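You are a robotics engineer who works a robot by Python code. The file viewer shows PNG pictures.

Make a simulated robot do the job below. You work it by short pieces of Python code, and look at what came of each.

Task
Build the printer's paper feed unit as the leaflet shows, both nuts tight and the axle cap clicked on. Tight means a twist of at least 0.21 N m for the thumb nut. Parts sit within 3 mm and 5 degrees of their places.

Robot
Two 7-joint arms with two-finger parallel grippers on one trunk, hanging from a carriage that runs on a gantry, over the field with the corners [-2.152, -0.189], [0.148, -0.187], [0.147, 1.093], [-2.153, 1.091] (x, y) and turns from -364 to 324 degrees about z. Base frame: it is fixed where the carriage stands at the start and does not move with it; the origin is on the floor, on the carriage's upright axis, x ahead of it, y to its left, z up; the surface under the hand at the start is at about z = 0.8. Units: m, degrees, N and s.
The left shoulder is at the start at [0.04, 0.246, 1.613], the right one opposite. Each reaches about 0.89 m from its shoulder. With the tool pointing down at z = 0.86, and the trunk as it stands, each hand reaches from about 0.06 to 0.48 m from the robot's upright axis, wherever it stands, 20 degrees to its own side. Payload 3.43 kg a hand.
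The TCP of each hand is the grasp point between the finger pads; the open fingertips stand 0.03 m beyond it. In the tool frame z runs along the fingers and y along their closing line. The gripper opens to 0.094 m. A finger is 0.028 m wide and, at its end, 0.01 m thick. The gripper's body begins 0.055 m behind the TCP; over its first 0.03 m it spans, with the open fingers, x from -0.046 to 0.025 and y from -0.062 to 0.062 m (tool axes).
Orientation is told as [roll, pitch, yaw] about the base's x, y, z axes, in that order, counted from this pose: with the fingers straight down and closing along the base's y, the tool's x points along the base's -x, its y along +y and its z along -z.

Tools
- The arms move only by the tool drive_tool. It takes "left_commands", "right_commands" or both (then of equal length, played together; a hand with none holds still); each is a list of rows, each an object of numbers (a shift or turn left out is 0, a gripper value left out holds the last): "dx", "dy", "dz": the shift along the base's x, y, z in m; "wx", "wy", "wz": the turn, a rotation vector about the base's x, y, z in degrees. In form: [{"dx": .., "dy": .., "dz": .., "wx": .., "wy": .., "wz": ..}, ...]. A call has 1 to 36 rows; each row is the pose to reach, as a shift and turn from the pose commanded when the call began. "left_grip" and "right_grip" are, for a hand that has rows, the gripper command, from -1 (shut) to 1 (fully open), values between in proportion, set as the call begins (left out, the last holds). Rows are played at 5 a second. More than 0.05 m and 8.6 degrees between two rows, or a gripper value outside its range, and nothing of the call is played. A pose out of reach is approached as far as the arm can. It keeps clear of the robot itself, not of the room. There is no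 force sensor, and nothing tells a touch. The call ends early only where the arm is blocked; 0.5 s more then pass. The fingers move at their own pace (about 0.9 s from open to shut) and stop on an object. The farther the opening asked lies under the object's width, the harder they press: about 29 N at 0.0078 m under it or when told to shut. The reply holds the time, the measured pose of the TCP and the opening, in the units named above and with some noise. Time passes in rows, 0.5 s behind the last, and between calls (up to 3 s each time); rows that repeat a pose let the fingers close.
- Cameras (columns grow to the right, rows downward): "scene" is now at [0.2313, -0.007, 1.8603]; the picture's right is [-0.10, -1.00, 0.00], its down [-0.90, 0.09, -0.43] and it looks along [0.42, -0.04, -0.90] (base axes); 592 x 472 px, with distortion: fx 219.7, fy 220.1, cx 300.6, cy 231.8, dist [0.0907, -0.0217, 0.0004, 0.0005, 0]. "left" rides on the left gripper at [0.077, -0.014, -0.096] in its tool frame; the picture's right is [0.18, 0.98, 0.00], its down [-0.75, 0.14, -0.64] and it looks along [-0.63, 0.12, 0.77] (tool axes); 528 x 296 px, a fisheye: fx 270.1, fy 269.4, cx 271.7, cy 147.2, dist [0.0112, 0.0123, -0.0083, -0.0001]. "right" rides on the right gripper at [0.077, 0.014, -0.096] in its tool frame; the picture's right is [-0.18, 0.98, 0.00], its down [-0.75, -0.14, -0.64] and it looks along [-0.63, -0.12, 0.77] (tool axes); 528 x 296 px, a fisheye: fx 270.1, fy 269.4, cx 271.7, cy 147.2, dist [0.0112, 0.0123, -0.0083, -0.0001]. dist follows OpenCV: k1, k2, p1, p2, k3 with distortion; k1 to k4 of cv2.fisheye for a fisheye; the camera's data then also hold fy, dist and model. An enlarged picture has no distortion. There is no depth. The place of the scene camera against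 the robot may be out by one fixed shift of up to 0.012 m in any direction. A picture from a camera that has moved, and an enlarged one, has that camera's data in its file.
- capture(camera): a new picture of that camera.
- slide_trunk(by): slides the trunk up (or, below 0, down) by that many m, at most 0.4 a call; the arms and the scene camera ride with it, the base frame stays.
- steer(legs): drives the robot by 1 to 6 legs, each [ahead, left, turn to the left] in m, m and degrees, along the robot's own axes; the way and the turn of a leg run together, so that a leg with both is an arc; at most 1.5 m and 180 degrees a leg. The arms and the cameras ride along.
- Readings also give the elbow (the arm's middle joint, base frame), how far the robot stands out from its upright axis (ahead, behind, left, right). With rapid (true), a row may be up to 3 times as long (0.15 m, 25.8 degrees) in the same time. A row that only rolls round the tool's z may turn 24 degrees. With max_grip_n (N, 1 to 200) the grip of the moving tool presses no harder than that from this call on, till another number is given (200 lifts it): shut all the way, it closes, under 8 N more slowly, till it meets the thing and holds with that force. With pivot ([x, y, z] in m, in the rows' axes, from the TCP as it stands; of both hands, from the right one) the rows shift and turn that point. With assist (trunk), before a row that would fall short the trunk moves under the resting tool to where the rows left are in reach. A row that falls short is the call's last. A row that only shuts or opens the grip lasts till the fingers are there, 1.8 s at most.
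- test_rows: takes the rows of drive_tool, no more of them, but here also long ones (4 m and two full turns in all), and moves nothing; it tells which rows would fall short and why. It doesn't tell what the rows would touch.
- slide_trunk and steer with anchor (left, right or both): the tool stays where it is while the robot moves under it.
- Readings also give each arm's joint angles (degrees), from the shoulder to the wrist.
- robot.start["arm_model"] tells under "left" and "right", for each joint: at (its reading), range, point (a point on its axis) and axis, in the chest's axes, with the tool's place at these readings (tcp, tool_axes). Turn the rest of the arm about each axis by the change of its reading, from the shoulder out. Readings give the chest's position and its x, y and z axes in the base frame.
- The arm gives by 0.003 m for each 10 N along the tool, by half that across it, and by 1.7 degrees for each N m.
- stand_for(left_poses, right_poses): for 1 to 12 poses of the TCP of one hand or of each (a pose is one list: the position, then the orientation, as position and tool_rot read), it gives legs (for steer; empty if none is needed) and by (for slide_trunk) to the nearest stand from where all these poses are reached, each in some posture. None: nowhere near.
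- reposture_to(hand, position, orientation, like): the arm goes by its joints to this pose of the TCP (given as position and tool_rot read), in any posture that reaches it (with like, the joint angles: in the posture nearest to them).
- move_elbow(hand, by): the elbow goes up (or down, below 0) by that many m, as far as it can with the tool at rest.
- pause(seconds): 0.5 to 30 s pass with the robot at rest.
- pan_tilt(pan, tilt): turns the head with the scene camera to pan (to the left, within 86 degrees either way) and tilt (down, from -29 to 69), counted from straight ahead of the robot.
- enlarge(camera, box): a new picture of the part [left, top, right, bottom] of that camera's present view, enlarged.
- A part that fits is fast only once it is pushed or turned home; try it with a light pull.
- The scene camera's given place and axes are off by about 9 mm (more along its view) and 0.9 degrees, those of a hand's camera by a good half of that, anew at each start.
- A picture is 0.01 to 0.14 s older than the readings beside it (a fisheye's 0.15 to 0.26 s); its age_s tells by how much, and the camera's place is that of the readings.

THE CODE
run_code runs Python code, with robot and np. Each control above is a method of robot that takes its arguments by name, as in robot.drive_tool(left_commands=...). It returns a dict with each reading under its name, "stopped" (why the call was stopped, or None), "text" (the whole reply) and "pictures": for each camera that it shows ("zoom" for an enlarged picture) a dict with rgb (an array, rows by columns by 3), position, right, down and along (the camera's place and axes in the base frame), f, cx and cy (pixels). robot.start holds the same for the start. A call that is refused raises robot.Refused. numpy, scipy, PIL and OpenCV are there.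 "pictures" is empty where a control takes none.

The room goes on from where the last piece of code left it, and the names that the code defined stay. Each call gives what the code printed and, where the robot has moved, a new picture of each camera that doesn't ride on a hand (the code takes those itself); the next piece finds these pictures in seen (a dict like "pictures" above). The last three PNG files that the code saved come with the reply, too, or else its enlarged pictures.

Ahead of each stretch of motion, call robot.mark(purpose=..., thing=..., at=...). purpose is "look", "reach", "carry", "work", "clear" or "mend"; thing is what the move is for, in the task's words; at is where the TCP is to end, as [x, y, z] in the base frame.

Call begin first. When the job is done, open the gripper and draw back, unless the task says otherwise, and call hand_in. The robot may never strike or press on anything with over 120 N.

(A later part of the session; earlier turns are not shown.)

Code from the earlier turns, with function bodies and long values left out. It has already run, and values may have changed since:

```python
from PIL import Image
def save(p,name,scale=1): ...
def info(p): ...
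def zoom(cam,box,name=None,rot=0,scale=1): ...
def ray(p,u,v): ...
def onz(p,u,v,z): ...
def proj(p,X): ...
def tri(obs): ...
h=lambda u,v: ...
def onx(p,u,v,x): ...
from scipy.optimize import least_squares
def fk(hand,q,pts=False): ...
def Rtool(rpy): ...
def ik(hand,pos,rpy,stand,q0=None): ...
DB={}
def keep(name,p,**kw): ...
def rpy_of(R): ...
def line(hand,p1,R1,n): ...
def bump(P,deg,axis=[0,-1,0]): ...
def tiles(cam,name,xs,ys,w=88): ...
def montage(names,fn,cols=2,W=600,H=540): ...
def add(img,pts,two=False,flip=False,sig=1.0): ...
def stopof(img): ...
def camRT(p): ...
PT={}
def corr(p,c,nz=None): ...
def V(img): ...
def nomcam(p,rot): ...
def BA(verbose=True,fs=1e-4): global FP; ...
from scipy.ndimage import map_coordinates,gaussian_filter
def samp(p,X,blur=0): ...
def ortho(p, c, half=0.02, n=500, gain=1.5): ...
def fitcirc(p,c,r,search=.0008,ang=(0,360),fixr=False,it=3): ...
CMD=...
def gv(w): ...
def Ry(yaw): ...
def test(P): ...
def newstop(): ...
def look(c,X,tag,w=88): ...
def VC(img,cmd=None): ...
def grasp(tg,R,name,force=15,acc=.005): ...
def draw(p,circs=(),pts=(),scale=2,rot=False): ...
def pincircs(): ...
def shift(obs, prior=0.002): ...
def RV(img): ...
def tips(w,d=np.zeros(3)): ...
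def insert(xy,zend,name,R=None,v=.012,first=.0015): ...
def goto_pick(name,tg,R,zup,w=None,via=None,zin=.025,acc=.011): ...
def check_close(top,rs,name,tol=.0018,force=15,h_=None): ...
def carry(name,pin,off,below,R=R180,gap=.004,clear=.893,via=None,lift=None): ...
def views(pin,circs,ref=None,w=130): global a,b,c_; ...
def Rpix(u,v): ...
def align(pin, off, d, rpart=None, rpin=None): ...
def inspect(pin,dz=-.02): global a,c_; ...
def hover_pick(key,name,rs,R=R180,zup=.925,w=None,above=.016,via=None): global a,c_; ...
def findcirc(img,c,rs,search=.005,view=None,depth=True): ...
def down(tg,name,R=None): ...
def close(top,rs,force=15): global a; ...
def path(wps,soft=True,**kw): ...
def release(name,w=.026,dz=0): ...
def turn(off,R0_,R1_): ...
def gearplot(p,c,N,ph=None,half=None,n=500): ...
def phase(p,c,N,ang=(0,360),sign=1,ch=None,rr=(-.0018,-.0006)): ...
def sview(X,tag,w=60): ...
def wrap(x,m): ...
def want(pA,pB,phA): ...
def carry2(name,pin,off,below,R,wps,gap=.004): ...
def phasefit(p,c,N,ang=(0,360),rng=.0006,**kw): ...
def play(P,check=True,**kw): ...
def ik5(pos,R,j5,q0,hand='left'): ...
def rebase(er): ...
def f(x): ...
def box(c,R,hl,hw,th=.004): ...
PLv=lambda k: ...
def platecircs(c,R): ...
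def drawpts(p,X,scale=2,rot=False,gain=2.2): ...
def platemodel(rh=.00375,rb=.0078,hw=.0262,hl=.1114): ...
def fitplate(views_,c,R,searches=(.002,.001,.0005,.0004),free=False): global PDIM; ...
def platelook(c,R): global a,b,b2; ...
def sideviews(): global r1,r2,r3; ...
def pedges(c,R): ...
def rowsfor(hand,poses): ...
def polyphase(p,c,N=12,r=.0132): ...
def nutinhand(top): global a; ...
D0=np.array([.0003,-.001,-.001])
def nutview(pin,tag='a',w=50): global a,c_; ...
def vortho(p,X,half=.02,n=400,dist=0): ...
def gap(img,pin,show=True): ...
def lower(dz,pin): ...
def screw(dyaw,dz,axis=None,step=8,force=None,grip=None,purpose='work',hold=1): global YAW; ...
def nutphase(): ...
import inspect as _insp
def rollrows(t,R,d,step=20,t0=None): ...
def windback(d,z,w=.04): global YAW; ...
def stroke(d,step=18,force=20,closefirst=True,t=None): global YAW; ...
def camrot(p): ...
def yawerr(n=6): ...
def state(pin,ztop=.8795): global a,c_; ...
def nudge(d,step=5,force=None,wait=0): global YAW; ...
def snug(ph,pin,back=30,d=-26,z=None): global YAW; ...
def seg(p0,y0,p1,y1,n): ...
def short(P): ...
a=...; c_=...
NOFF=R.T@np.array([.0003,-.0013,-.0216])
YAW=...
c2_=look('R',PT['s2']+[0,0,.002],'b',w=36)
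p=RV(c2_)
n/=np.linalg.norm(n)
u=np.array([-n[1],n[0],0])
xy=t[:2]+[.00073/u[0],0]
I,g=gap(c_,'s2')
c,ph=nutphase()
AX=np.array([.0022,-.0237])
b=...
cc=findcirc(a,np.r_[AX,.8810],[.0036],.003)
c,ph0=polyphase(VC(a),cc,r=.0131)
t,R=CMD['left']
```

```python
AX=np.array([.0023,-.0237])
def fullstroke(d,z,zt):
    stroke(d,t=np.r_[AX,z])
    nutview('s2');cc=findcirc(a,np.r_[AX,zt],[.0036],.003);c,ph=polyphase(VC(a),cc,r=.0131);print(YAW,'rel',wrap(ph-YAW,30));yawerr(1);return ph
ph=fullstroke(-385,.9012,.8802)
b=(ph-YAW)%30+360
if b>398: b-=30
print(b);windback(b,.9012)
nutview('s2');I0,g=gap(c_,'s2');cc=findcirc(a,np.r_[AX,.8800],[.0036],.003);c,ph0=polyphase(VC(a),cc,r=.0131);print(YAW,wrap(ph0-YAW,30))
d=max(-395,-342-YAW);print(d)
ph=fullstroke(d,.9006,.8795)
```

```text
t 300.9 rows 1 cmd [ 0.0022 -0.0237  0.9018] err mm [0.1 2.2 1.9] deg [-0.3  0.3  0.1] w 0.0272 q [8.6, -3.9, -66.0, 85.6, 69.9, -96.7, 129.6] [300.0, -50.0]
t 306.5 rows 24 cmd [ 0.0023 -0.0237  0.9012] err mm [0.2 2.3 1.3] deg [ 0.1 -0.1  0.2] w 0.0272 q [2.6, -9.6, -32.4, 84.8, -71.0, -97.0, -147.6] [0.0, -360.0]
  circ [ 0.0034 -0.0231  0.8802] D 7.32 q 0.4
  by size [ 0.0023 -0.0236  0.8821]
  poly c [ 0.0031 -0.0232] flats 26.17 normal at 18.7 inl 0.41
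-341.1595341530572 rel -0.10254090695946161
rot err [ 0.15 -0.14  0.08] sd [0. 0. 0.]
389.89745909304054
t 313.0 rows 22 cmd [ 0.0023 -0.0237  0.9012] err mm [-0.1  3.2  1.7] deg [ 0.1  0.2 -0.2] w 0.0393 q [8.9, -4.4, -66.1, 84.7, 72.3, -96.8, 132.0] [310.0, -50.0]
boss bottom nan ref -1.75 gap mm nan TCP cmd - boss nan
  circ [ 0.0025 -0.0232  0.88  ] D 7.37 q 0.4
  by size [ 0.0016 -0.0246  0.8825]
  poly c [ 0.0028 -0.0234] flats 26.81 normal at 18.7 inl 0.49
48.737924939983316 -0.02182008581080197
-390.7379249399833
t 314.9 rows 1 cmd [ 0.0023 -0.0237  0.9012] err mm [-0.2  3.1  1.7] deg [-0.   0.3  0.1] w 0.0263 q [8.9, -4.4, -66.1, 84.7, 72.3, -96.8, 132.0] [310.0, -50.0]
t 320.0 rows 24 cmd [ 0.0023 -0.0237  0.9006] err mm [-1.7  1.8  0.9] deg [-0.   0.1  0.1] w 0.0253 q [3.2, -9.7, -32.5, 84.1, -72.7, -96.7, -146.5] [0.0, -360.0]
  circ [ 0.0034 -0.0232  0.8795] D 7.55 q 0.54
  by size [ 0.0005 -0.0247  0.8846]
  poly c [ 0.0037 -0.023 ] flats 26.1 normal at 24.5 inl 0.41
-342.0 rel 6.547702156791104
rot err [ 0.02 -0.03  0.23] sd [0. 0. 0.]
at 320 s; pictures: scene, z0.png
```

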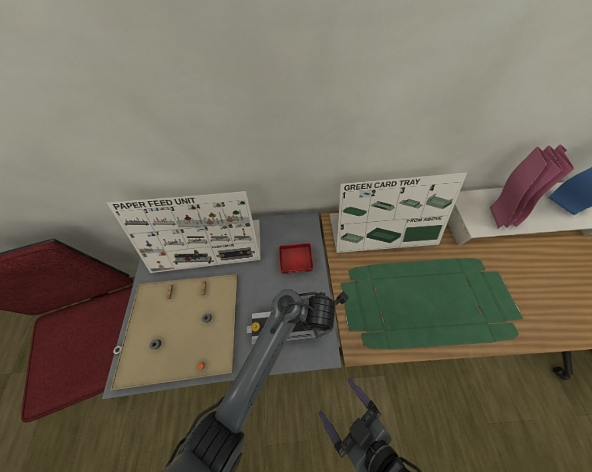

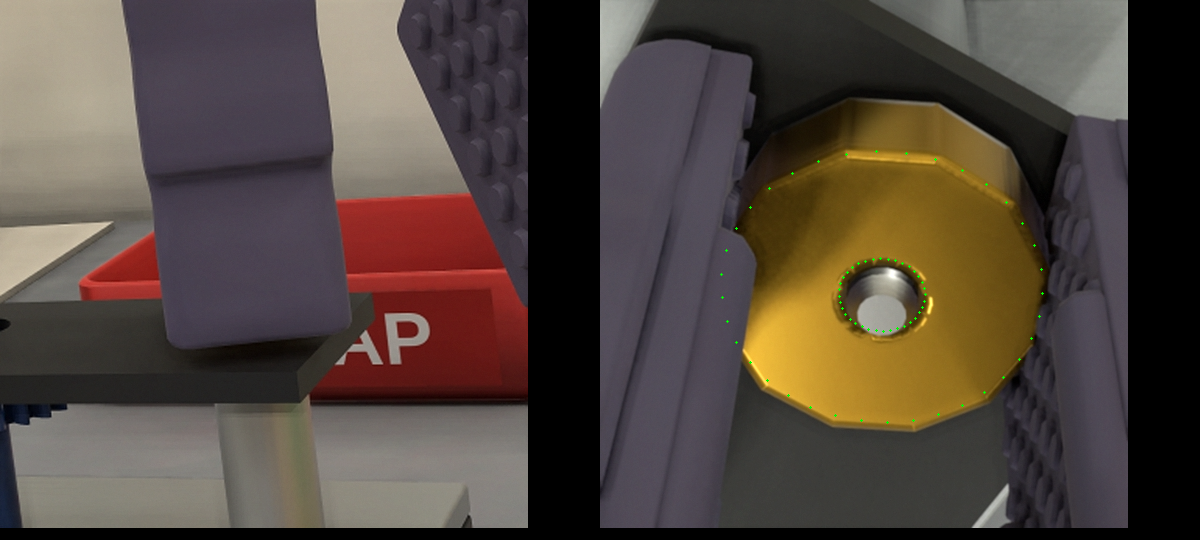

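```python
AX=np.array([.0025,-.0237])
windback(396.5,.9008)
nutview('s2');cc=findcirc(a,np.r_[AX,.8795],[.0036],.003);c,ph0=polyphase(VC(a),cc,r=.0131);print(YAW,wrap(ph0-YAW,30));yawerr(1)
stroke(-310,step=15,force=200,t=np.r_[AX,.9003])
state('s2')
```

```text
t 326.0 rows 23 cmd [ 0.0025 -0.0237  0.9008] err mm [0.3 1.8 1.8] deg [-0.1  0.2  0.1] w 0.0394 q [8.4, -4.2, -65.7, 85.1, 70.2, -96.3, 139.5] [300.0, -40.0]
  circ [ 0.0032 -0.024   0.8795] D 7.4 q 0.6
  by size [ 0.0024 -0.0257  0.8824]
  poly c [ 0.0034 -0.0242] flats 26.65 normal at 25.1 inl 0.41
54.5 0.6249136564158064
rot err [-0.06  0.06  0.03] sd [0. 0. 0.]
t 327.0 rows 1 cmd [ 0.0025 -0.0237  0.9008] err mm [0.4 1.7 1.8] deg [-0.2  0.1  0.1] w 0.0258 q [8.5, -4.2, -65.7, 85.1, 70.3, -96.3, 139.5] [300.0, -40.0]
t 331.9 rows 23 cmd [ 0.0025 -0.0237  0.9003] err mm [-0.9  2.3  0.4] deg [-0.1  0.1 -0. ] w 0.0258 q [2.7, -8.8, -33.3, 85.2, -69.5, -96.3, -62.8] [10.0, -350.0]
boss bottom 0.8659 ref -1.7 gap mm 0.92 TCP cmd - boss 32.68
rot err [-0.    0.14  0.1 ] sd [0. 0. 0.]
  circ [ 0.0025 -0.0227  0.8795] D 7.38 q 0.43
  by size [ 0.0032 -0.0243  0.8821]
  poly c [ 0.0024 -0.0232] flats 27.13 normal at 13.8 inl 0.42
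YAW -255.5 phase 13.8 rel -0.7
at 332 s; pictures: scene, z0.png, z1.png
```

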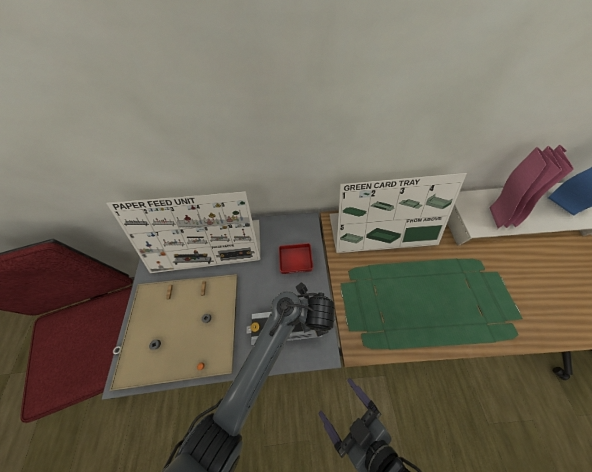

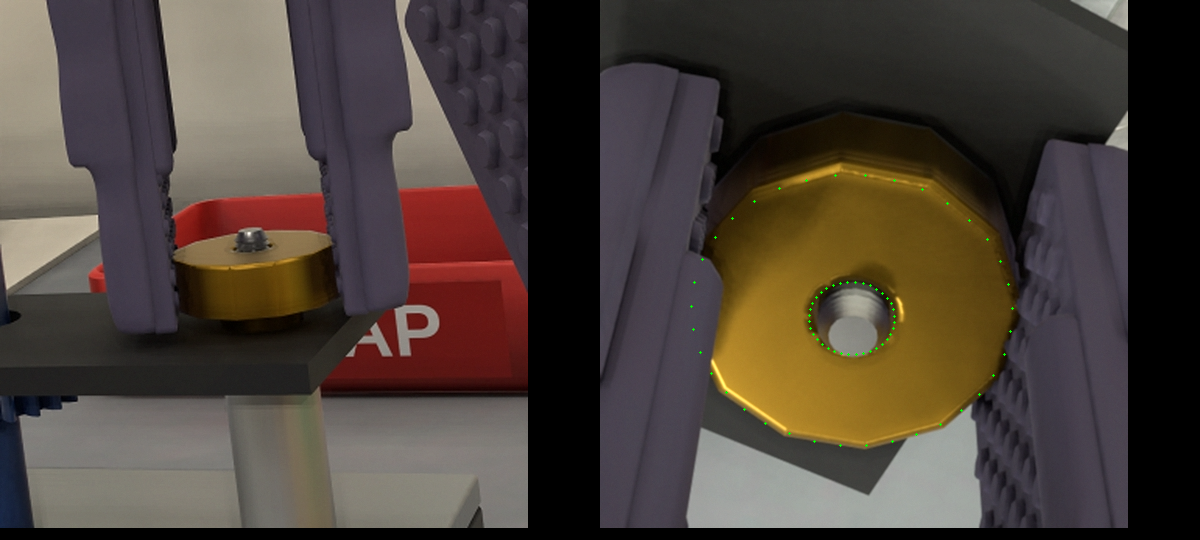

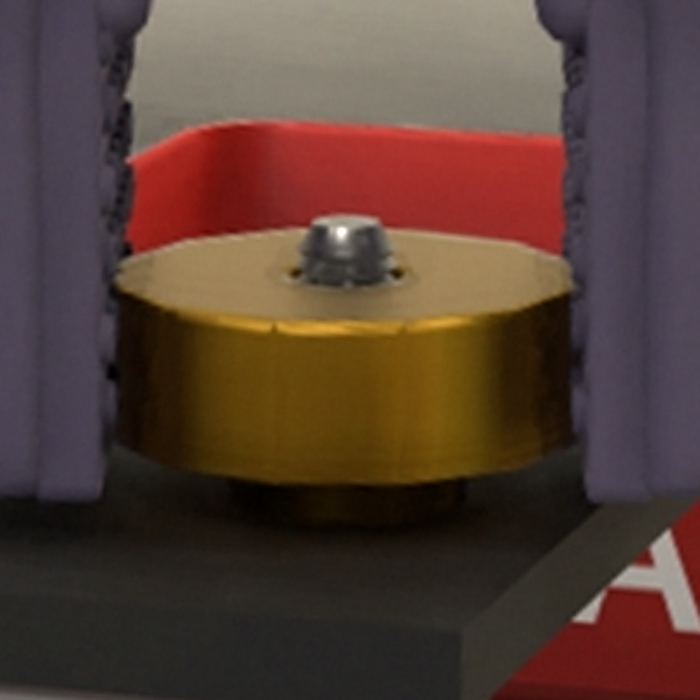

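```python
nudge(-35,step=6);state('s2')
```

```text
t 333.5 rows 6 cmd [ 0.0025 -0.0237  0.9003] err mm [-1.   2.3  0.4] deg [0.  0.3 0.8] w 0.0258 q [2.6, -8.9, -33.3, 85.3, -68.9, -96.2, -97.6] [10.0, -360.0]
boss bottom 0.8661 ref -1.55 gap mm 0.98 TCP cmd - boss 32.62
rot err [0.01 0.24 0.89] sd [0. 0. 0.]
  circ [ 0.0026 -0.0234  0.8795] D 7.56 q 0.56
  by size [ 0.0019 -0.0267  0.8847]
  poly c [ 0.0025 -0.0236] flats 26.65 normal at 8.7 inl 0.37
YAW -290.5 phase 8.7 rel -0.8
at 333 s; pictures: scene, z0.png, z1.png
```

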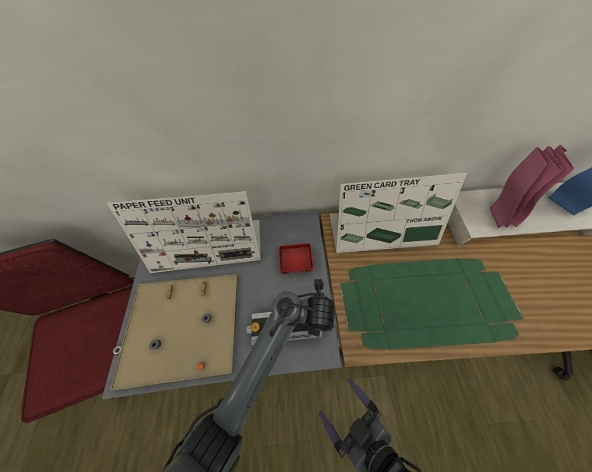

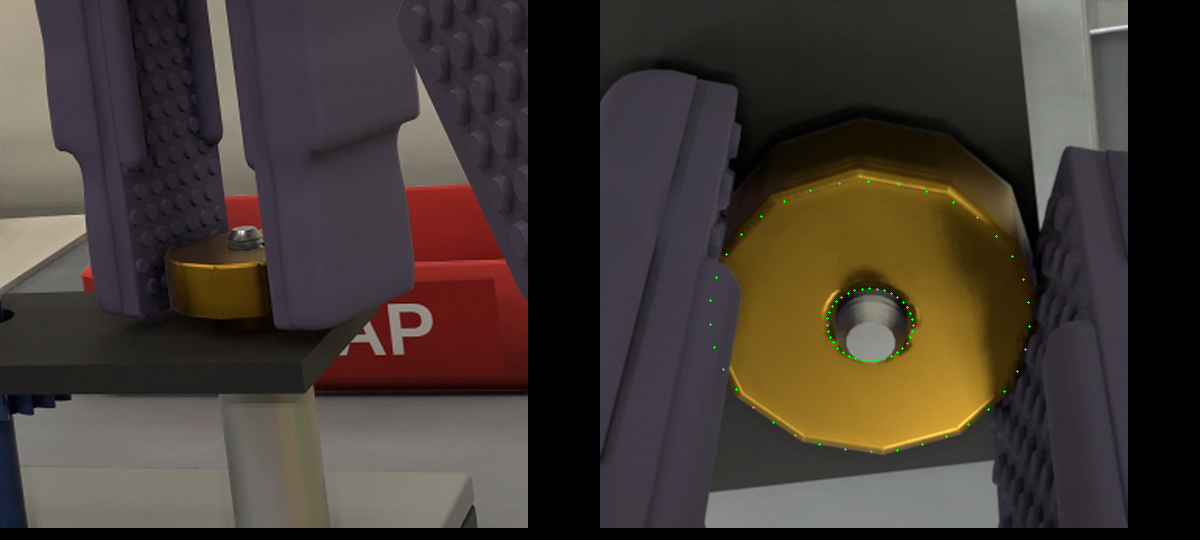

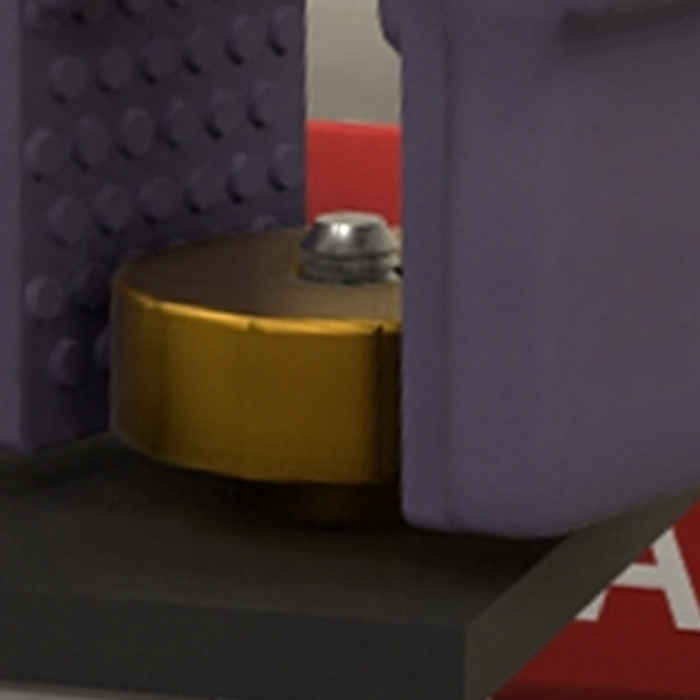

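```python
nudge(-6,step=3);state('s2')
```

```text
t 334.2 rows 2 cmd [ 0.0025 -0.0237  0.9003] err mm [-1.   2.4  0.4] deg [-0.   0.2  0.9] w 0.0265 q [2.7, -8.7, -33.5, 85.3, -68.5, -96.1, -103.6] [10.0, -360.0]
boss bottom 0.866 ref -1.7 gap mm 1.03 TCP cmd - boss 32.57
rot err [-0.04  0.21  0.98] sd [0. 0. 0.]
  circ [ 0.0029 -0.023   0.8795] D 7.03 q 0.38
  by size [ 0.0034 -0.0214  0.8769]
  poly c [ 0.0027 -0.0231] flats 26.11 normal at 3.9 inl 0.37
YAW -296.5 phase 3.9 rel 0.4
at 334 s; pictures: scene, z0.png, z1.png
```

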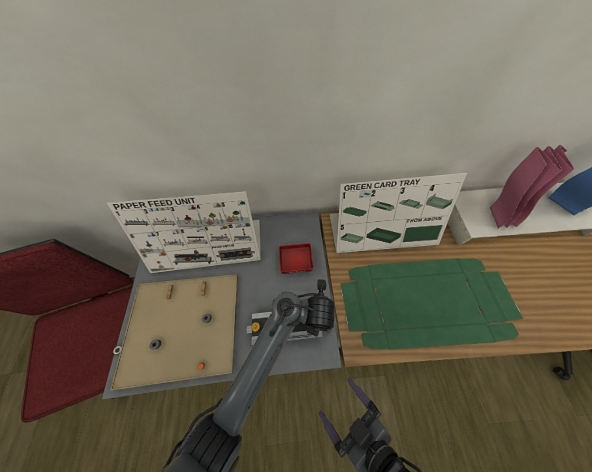

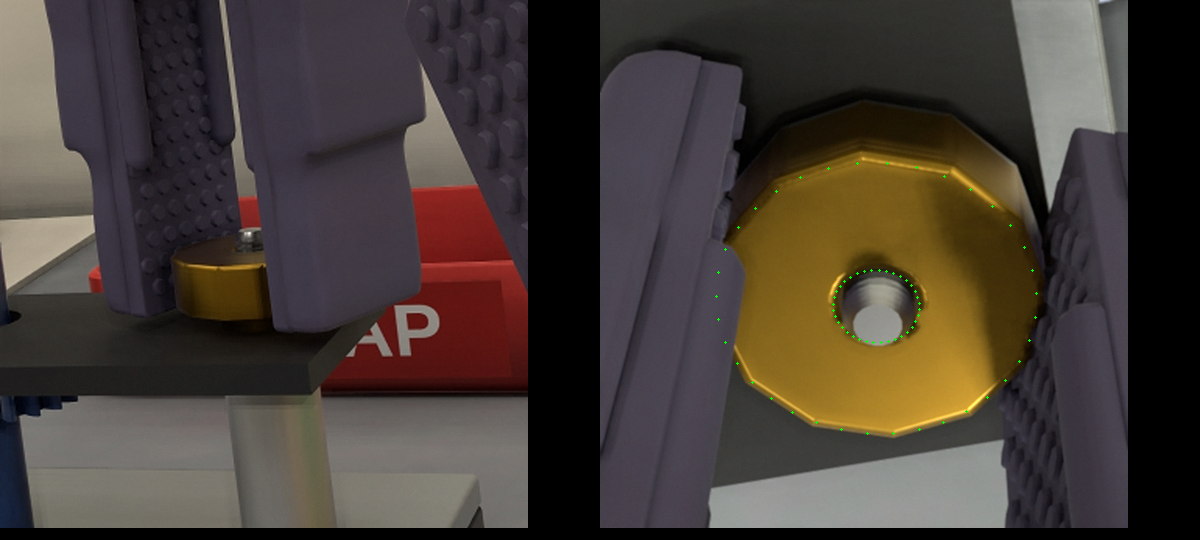

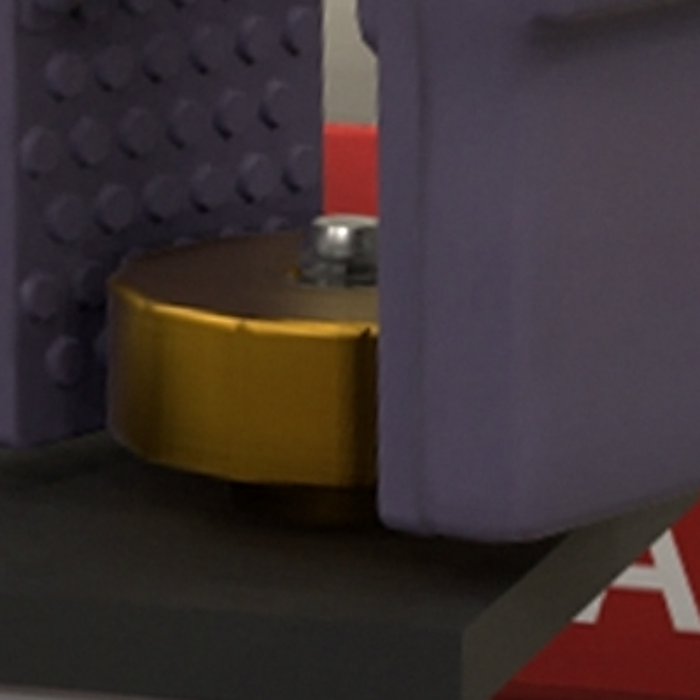

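```python
s=newstop();c2_=look('R',PT['p5']-[0,0,.02],'b',w=70)
I,g=vortho(RV(c2_),PT['p5']-[0,0,.02],.025,1000);Image.fromarray(np.clip(I*1.6,0,255).astype(np.uint8)).save('z0.png')
p=RV(c2_);n=PT['p5']-p['position'];print(p['position'],n,np.degrees(np.arctan2(n[1],n[0])))
ims=[]
for k in ('rol1','rol2','ring','cap'):
    nm=look('S',PT[k],k,w=24);ims.append(ortho(V(nm),PT[k],.025,500))
montage(ims,'z1.png')
a=look('L',PT['p5']-[0,0,.02],'a',w=130);Image.fromarray(draw(VC(a),[(PT['p5']+D0,.002)],scale=1)).save('z2.png')
```

```text
[-0.1001  0.2969  0.9484] [ 0.1579 -0.3255 -0.0362] -64.12412477875648
at 334 s; pictures: z0.png, z1.png, z2.png
```

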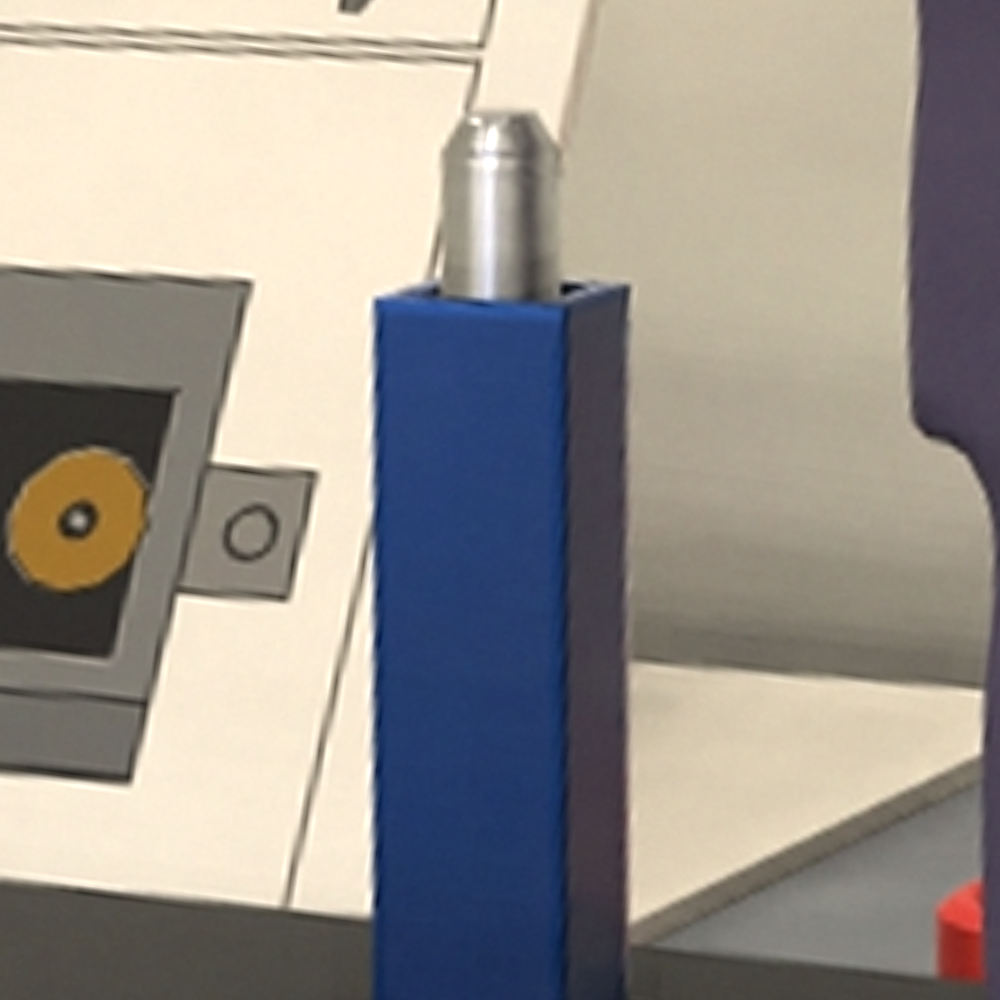

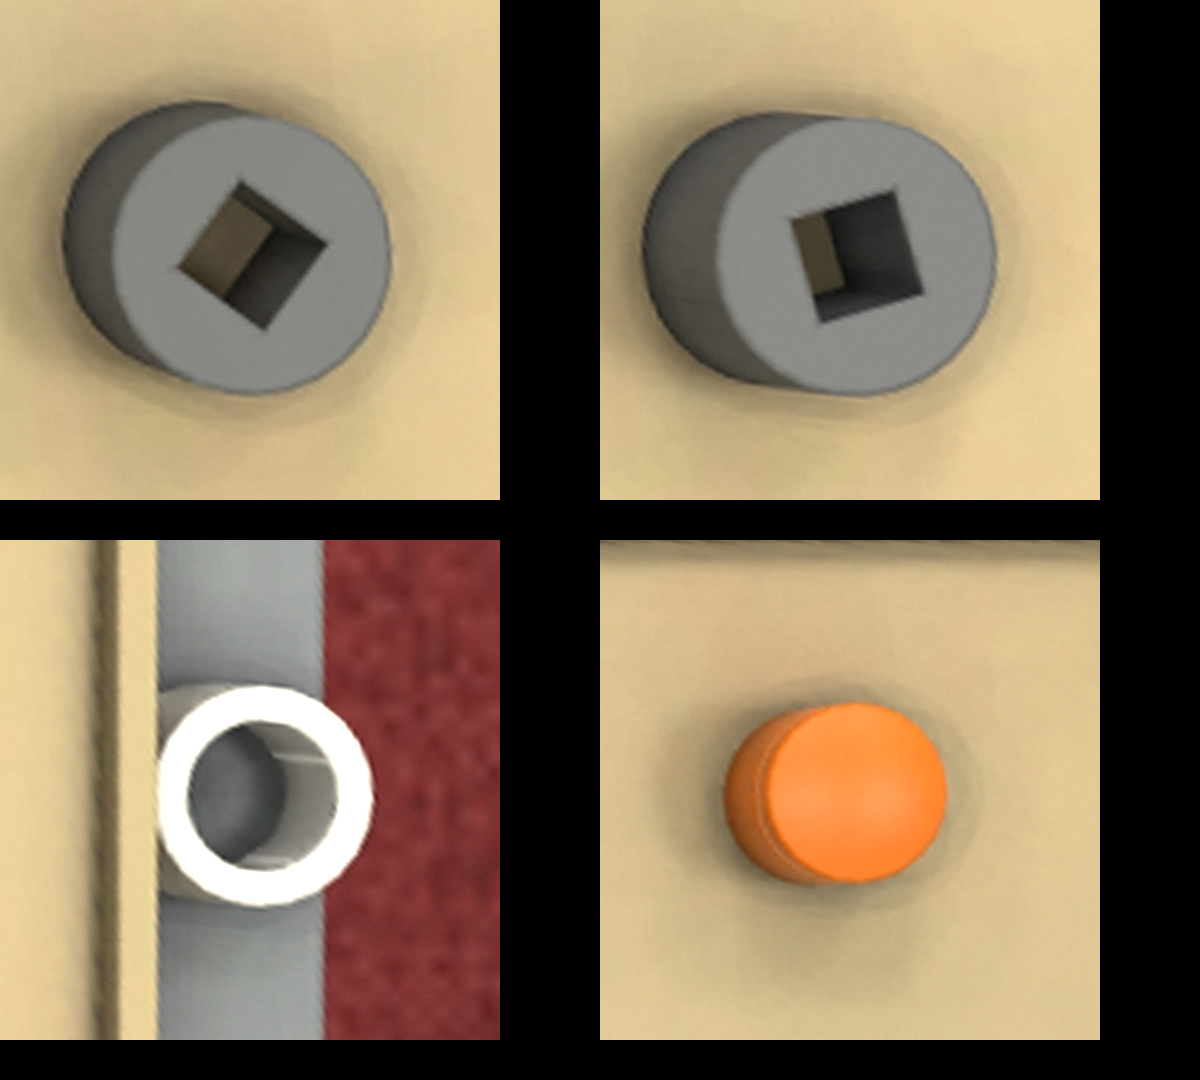

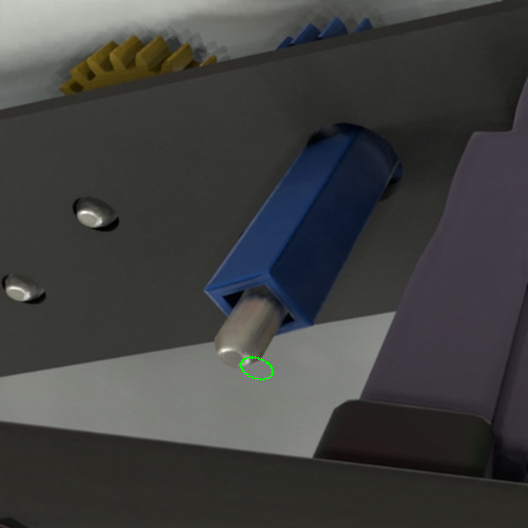

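```python
def sqfit(p,c,half,ang0=None,band=.0009,sides=(0,1,2,3),span=.72,sign=0):
    # fit a square's edges at height c[2]; returns centre, angle of the normals, side
    c=np.array(c,float);best=None
    def pts(x,off):
        out=[]
        for k in sides:
            an=np.radians(x[2]+90*k);n=np.array([np.cos(an),np.sin(an),0]);u=np.array([-n[1],n[0],0]);s=np.linspace(-span,span,15)*half
            out.append(np.r_[x[:2],c[2]]+s[:,None,None]*u+(x[3]+off)[None,:,None]*n)
        return np.concatenate(out)
    for an in (np.arange(0,90,3) if ang0 is None else ang0+np.arange(-6,6.1,2)):
        for dx in np.arange(-.002,.0021,.0004):
            for dy in np.arange(-.002,.0021,.0004):
                x=np.r_[c[:2]+[dx,dy],an,half];I=samp(p,pts(x,np.array([-.0004,.0004])),.6);sc=np.sqrt(np.nan_to_num(np.linalg.norm(I[:,0]-I[:,1],axis=-1))).mean()
                if best is None or sc>best[0]: best=(sc,x)
    x=best[1]
    for it in range(2):
        o=np.linspace(-band,band,37);X=pts(x,o);I=samp(p,X,.6);G=gaussian_filter(np.nan_to_num(np.linalg.norm(np.gradient(I,axis=1),axis=-1)),(0,1.2));E=X[np.arange(len(X)),G.argmax(1)][:,:2];K=np.repeat(sides,15)
        f=lambda y:(((E-y[:2])*np.c_[np.cos(np.radians(y[2]+90*K)),np.sin(np.radians(y[2]+90*K))]).sum(1)-(y[3] if len(sides)>2 else half))*1e4
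        s=least_squares(f,x,loss='cauchy',f_scale=.6,x_scale=[1e-4,1e-4,1,1e-4]);x=s.x;band*=.6
    print('  square c',x[:2].round(5),'normal',round(x[2]%90,1),'side',round(x[3]*2000,2),'inl',np.mean(np.abs(s.fun)<1).round(2));return np.r_[x[:2],c[2]],x[2]%90,x[3]*2
def sqpts(c,an,side):
    out=[]
    for k in range(4):
        n=np.array([np.cos(np.radians(an+90*k)),np.sin(np.radians(an+90*k)),0]);u=np.array([-n[1],n[0],0]);out+=[c+(n+u*s)*side/2 for s in np.linspace(-1,1,9)]
    return np.array(out)
def mark_pts(I,p,X,scale=1,col=(0,255,0)):
    I=I.copy()
    for u,v in proj(p,X)*scale:
        u,v=int(round(u)),int(round(v))
        if 0<u<I.shape[1]-1 and 0<v<I.shape[0]-1: I[v-1:v+1,u-1:u+1]=col
    return I
a2=look('L',PT['p5']-[0,0,.008],'b',w=60)
I=ortho(V(a2),np.r_[PT['p5'][:2],.9035],.012,960,gain=2.2);Image.fromarray(I).save('z0.png')
t,R=CMD['left'];yp=-223.3;H=np.r_[PT['rol1'][:2],PT['rol1'][2]+.046]
wps=[(t+[0,0,.012],Ry(YAW+10)),(t+[0,-.004,.056],Ry(YAW+35)),([.3,-.07,.95],Ry(yp-4)),(H+[0,0,.03],Ry(yp)),(H,Ry(yp))]
P=path(wps,v=.04,wmax=8.4,acc=.012,rad=.02);print(len(P),short(P))
for p_,_ in P: print(p_.round(3),end=' ')
```

```text
19 ok
[ 0.002 -0.024  0.902] [ 0.002 -0.024  0.906] [ 0.002 -0.024  0.915] [ 0.002 -0.025  0.929] [ 0.002 -0.027  0.943] [ 0.013 -0.029  0.956] [ 0.052 -0.035  0.955] [ 0.092 -0.04   0.954] [ 0.131 -0.046  0.954] [ 0.17  -0.052  0.953] [ 0.21  -0.057  0.952] [ 0.249 -0.063  0.951] [ 0.288 -0.068  0.95 ] [ 0.324 -0.071  0.934] [ 0.356 -0.072  0.912] [ 0.376 -0.073  0.891] [ 0.378 -0.073  0.873] [ 0.378 -0.073  0.869] [ 0.378 -0.073  0.867]
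at 334 s; pictures: scene, z0.png
```

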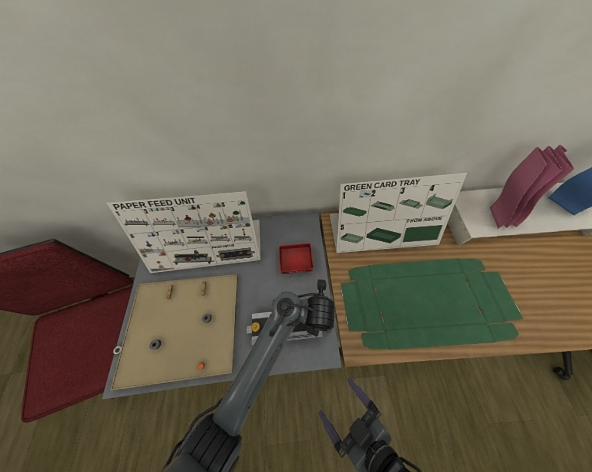

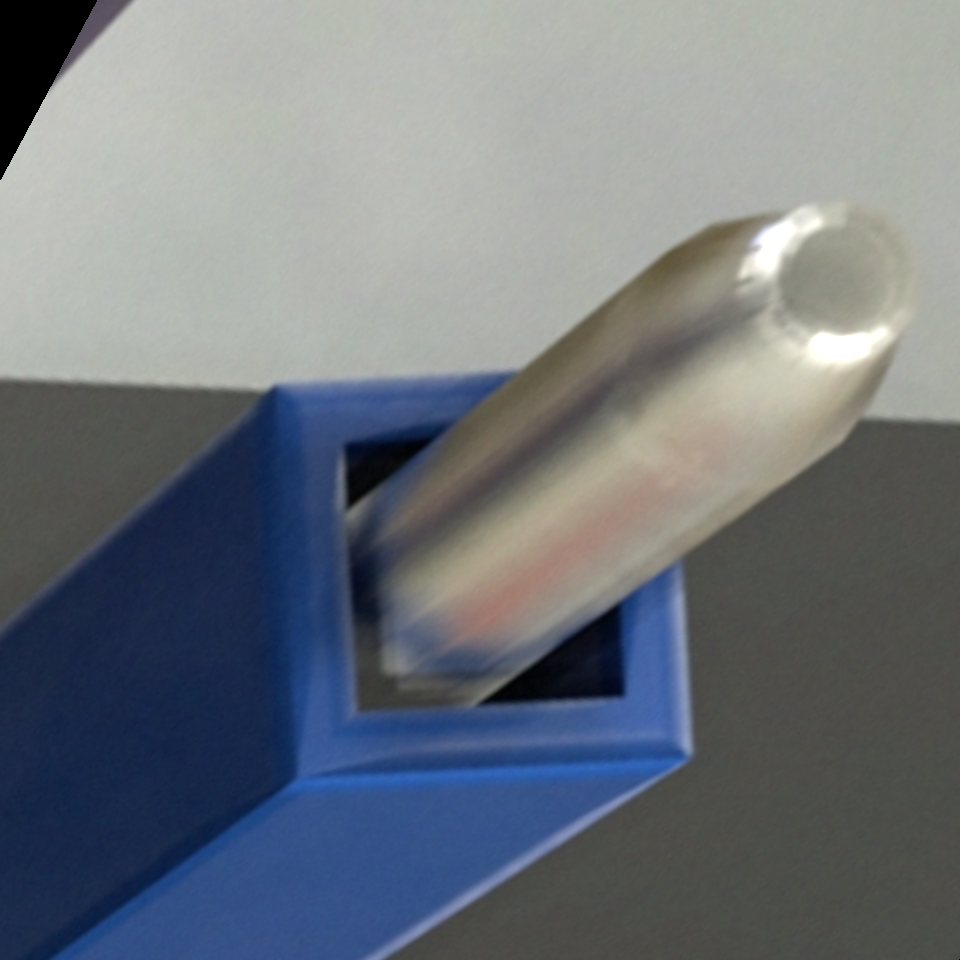

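```python
def plate_edge(p,x0,x1,y0,z=.8667,band=.004):
    xs=np.linspace(x0,x1,30);o=np.linspace(-band,band,161);X=np.stack([xs[:,None]+0*o,y0+o+0*xs[:,None],np.full((30,161),z)],-1)
    I=samp(p,X,.6);G=gaussian_filter(np.nan_to_num(np.linalg.norm(np.gradient(I,axis=1),axis=-1)),(0,1.5));ys=y0+o[G.argmax(1)]
    s=least_squares(lambda y:(ys-y[0]-y[1]*(xs-xs.mean()))*1e4,[y0,0],loss='cauchy',f_scale=.7);return round(s.x[0],4),round(np.degrees(np.arctan(s.x[1])),2),np.mean(np.abs(s.fun)<1.5).round(2)
a0=a
print('held V',plate_edge(V(a0),.07,.13,.002),'VC',plate_edge(VC(a0),.07,.13,.0))
release('thumb nut',.042)
s=newstop();a=look('L',PT['p5']-[0,0,.02],'a',w=130);a2=look('L',PT['p5']-[0,0,.008],'b',w=60)
print('free V',plate_edge(V(a),.07,.13,.003),'VC',plate_edge(VC(a),.07,.13,.002));yawerr(1)
Image.fromarray(ortho(VC(a2),np.r_[PT['p5'][:2],.9035],.012,960,gain=2.2)).save('z0.png')
Image.fromarray(draw(VC(a),[(PT[k]+D0,.002) for k in('p2','p3','p4','p5')],scale=2)).save('z1.png')
```

```text
held V (np.float64(-0.0), np.float64(-2.64), np.float64(0.63)) VC (np.float64(-0.003), np.float64(-3.41), np.float64(0.5))
free V (np.float64(0.005), np.float64(-0.36), np.float64(0.4)) VC (np.float64(0.0023), np.float64(-0.48), np.float64(0.43))
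rot err [0.08 0.04 0.01] sd [0. 0. 0.]
at 335 s; pictures: scene, z0.png, z1.png
```

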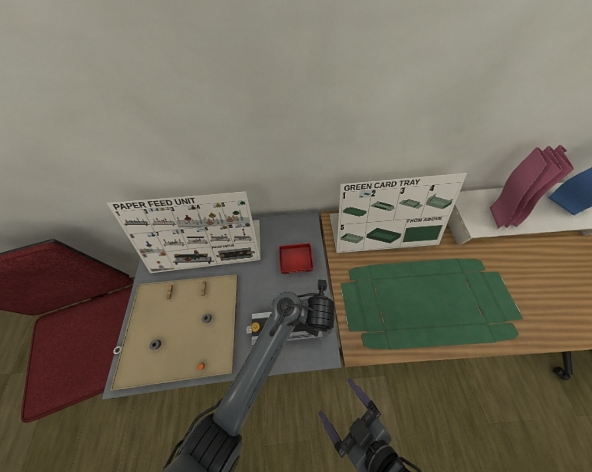

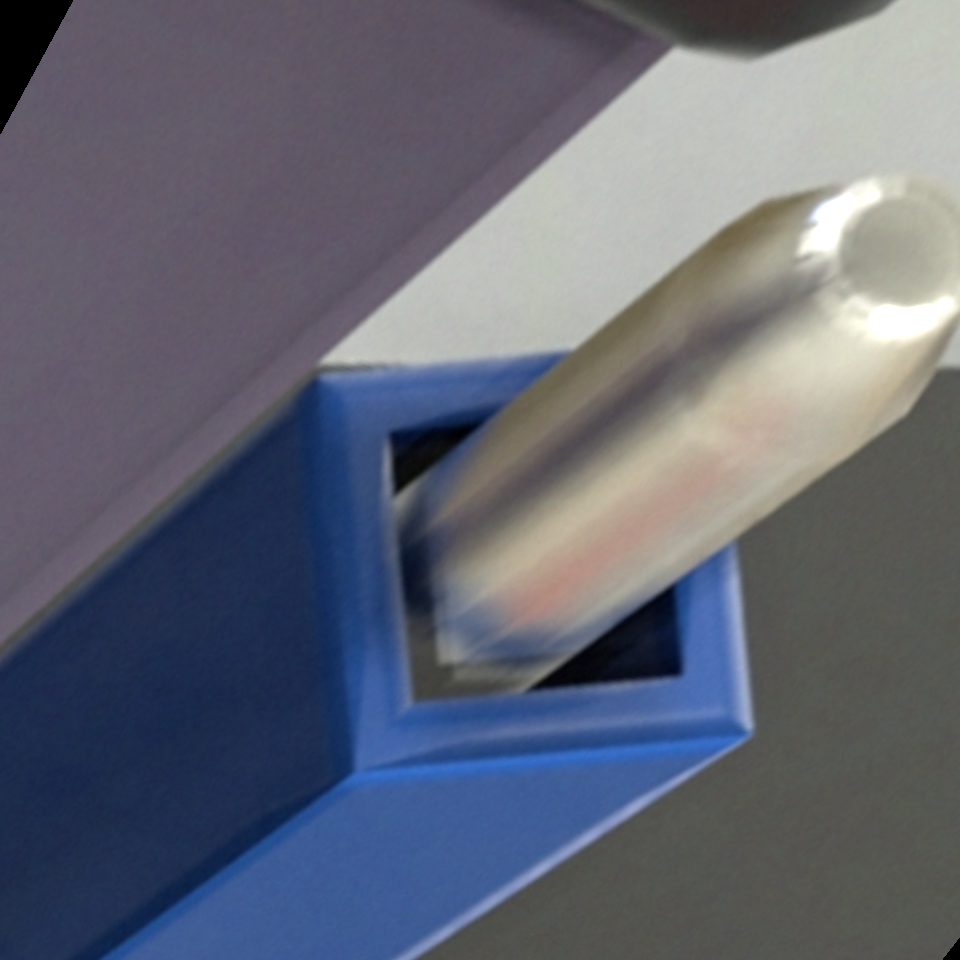

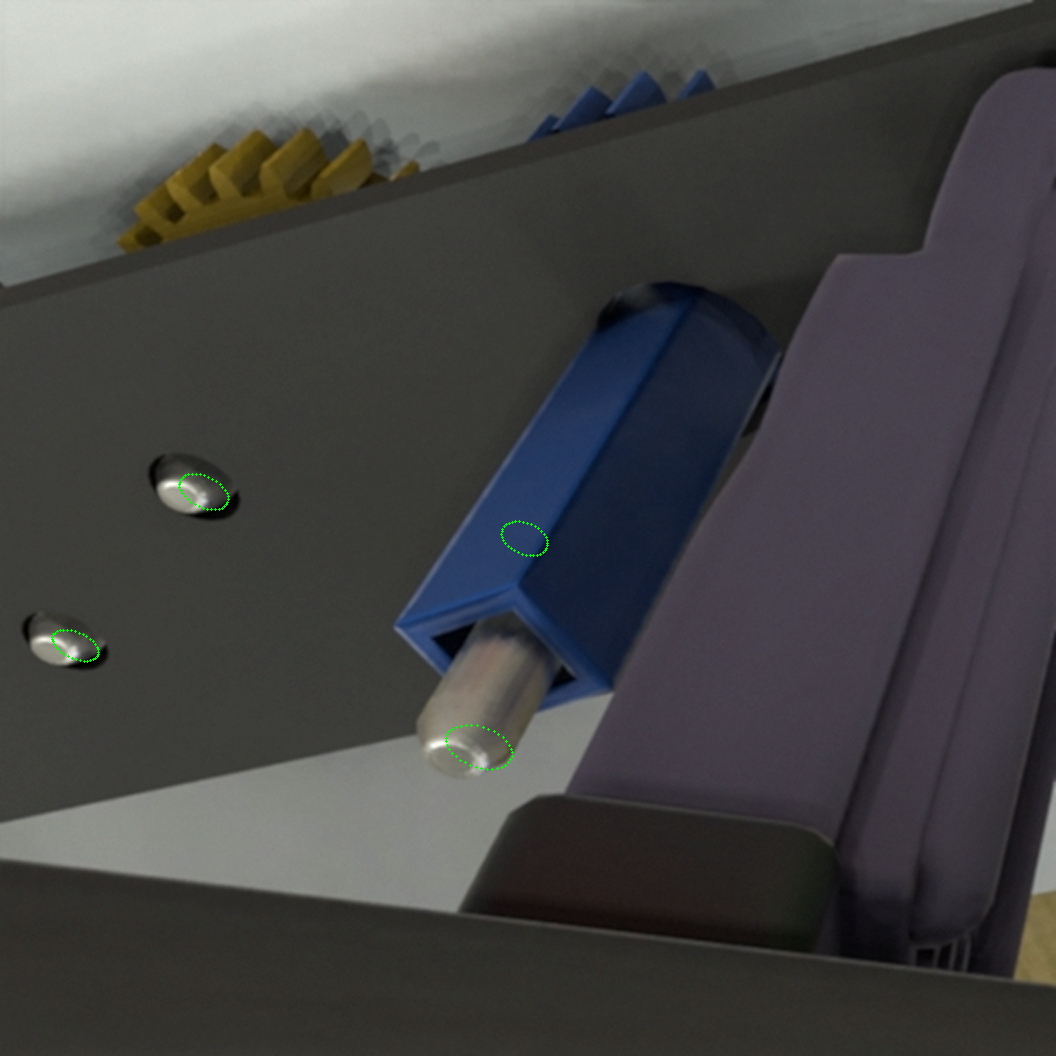

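```python
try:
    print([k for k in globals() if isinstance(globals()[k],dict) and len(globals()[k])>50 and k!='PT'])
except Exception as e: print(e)
SH=6.2
t,R=CMD['left'];yp=-222.5;H=np.r_[PT['rol1'][:2],PT['rol1'][2]+.046]
wps=[(t+[0,0,.012],Ry(YAW+10)),(t+[0,-.004,.058],Ry(YAW+35)),([.3,-.07,.95],Ry(yp-4)),(H+[0,0,.03],Ry(yp)),(H,Ry(yp))]
P=path(wps,v=.04,wmax=8.4,acc=.012,rad=.02);print(len(P),short(P))
robot.mark(purpose='reach',thing='grey roller',at=H.tolist());play(P,hold=1,grip=gv(.044));YAW=yp
s=newstop();a=look('L',PT['rol1'],'a');c_=look('R',PT['s2']-[0,0,.006],'a',w=50)
c=findcirc(a,PT['rol1'],[.014]);cs,an,side=sqfit(VC(a),c,.0054,53.7);print((c-PT['rol1'])*1000,(cs-PT['rol1'])*1000)
montage([mark_pts(draw(VC(a),[(c,.014)],scale=1),VC(a),sqpts(cs,an,side)),draw(RV(c_),rot=True,scale=1)],'z0.png');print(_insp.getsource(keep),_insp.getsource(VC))
```

```text
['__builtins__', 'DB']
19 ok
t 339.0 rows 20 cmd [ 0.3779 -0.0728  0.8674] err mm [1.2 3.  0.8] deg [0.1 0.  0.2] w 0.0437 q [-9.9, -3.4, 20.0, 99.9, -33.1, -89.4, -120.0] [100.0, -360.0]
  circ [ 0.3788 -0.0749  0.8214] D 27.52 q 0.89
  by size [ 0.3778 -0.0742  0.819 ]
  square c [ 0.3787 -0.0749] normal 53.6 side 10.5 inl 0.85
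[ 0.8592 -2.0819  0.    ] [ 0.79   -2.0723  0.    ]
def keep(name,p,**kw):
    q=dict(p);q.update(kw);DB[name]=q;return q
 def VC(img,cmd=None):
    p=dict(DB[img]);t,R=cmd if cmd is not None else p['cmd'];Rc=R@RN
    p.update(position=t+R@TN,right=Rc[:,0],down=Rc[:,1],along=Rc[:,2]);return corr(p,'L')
at 339 s; pictures: scene, z0.png
```

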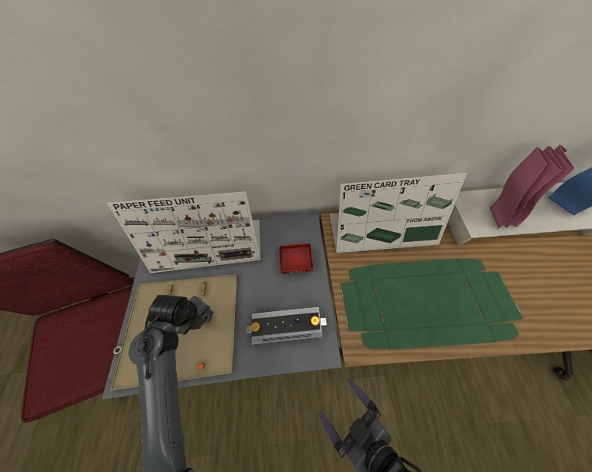

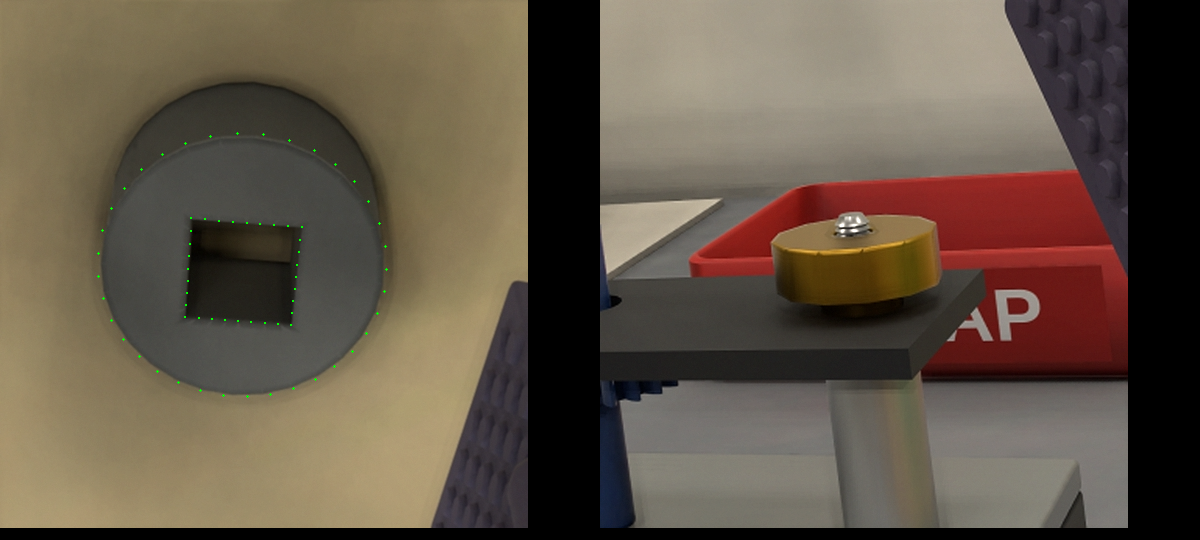

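```python
def yawof(k): 
    R=DB[k]['cmd'][1];return (np.degrees(np.arctan2(-R[1,0],-R[0,0])))
ks=[k for k in DB if k.startswith('L') and 'cmd' in DB[k] and abs(DB[k]['cmd'][0][0]-.1975)<.001 and DB[k]['cmd'][0][2]<.9015]
ims=[]
for k in ks:
    y=yawof(k)
    if 30<y<60: print(k,round(y,1));ims.append(ortho(VC(k),[.2,-.01,.8667],.03,500,gain=2))
montage(ims[:6],'z1.png')
down([.3783,-.0746,.8402],'grey roller')
off=check_close(.8204,[.0139],'grey roller',force=15)
s=newstop();t=CMD['left'][0];a=look('L',t+off,'a');c=findcirc(a,t+off,[.0139],.001);cs,an,side=sqfit(VC(a),c,.0053,53.7);print((cs-t)*1000,an-YAW)
```

```text
L71 41.1
L71a 41.1
L76 57.3
L76a 57.3
L77 35.3
L77a 35.3
L79 53.7
L79a 53.7
L80 35.7
L80a 35.7
t 340.7 rows 8 cmd [ 0.3783 -0.0746  0.8402] err mm [0.4 2.  0.9] deg [0.1 0.  0.1] w 0.0437 q [-9.8, -0.1, 16.7, 94.7, -31.6, -84.6, -117.9] [140.0, -210.0]
  circ [ 0.3788 -0.0746  0.8204] D 27.83 q 0.85
  by size [ 0.3788 -0.0746  0.8205]
before [  0.47   0.04 -19.8 ]
t 342.2 rows 1 cmd [ 0.3783 -0.0746  0.8402] err mm [0.4 2.  0.8] deg [0.1 0.  0.1] w 0.0273 q [-9.8, -0.1, 16.7, 94.7, -31.6, -84.6, -117.9] [140.0, -210.0]
  circ [ 0.3781 -0.0745  0.8204] D 27.8 q 0.64
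  by size [ 0.3781 -0.0745  0.8204]
held [ -0.18   0.11 -19.8 ]
  circ [ 0.3781 -0.0745  0.8204] D 27.79 q 0.64
  by size [ 0.3781 -0.0745  0.8204]
  square c [ 0.3781 -0.0745] normal 54.3 side 10.7 inl 0.68
[ -0.1789   0.0789 -19.8   ] 276.83605804684026
at 342 s; pictures: scene, z1.png, z0.png
```

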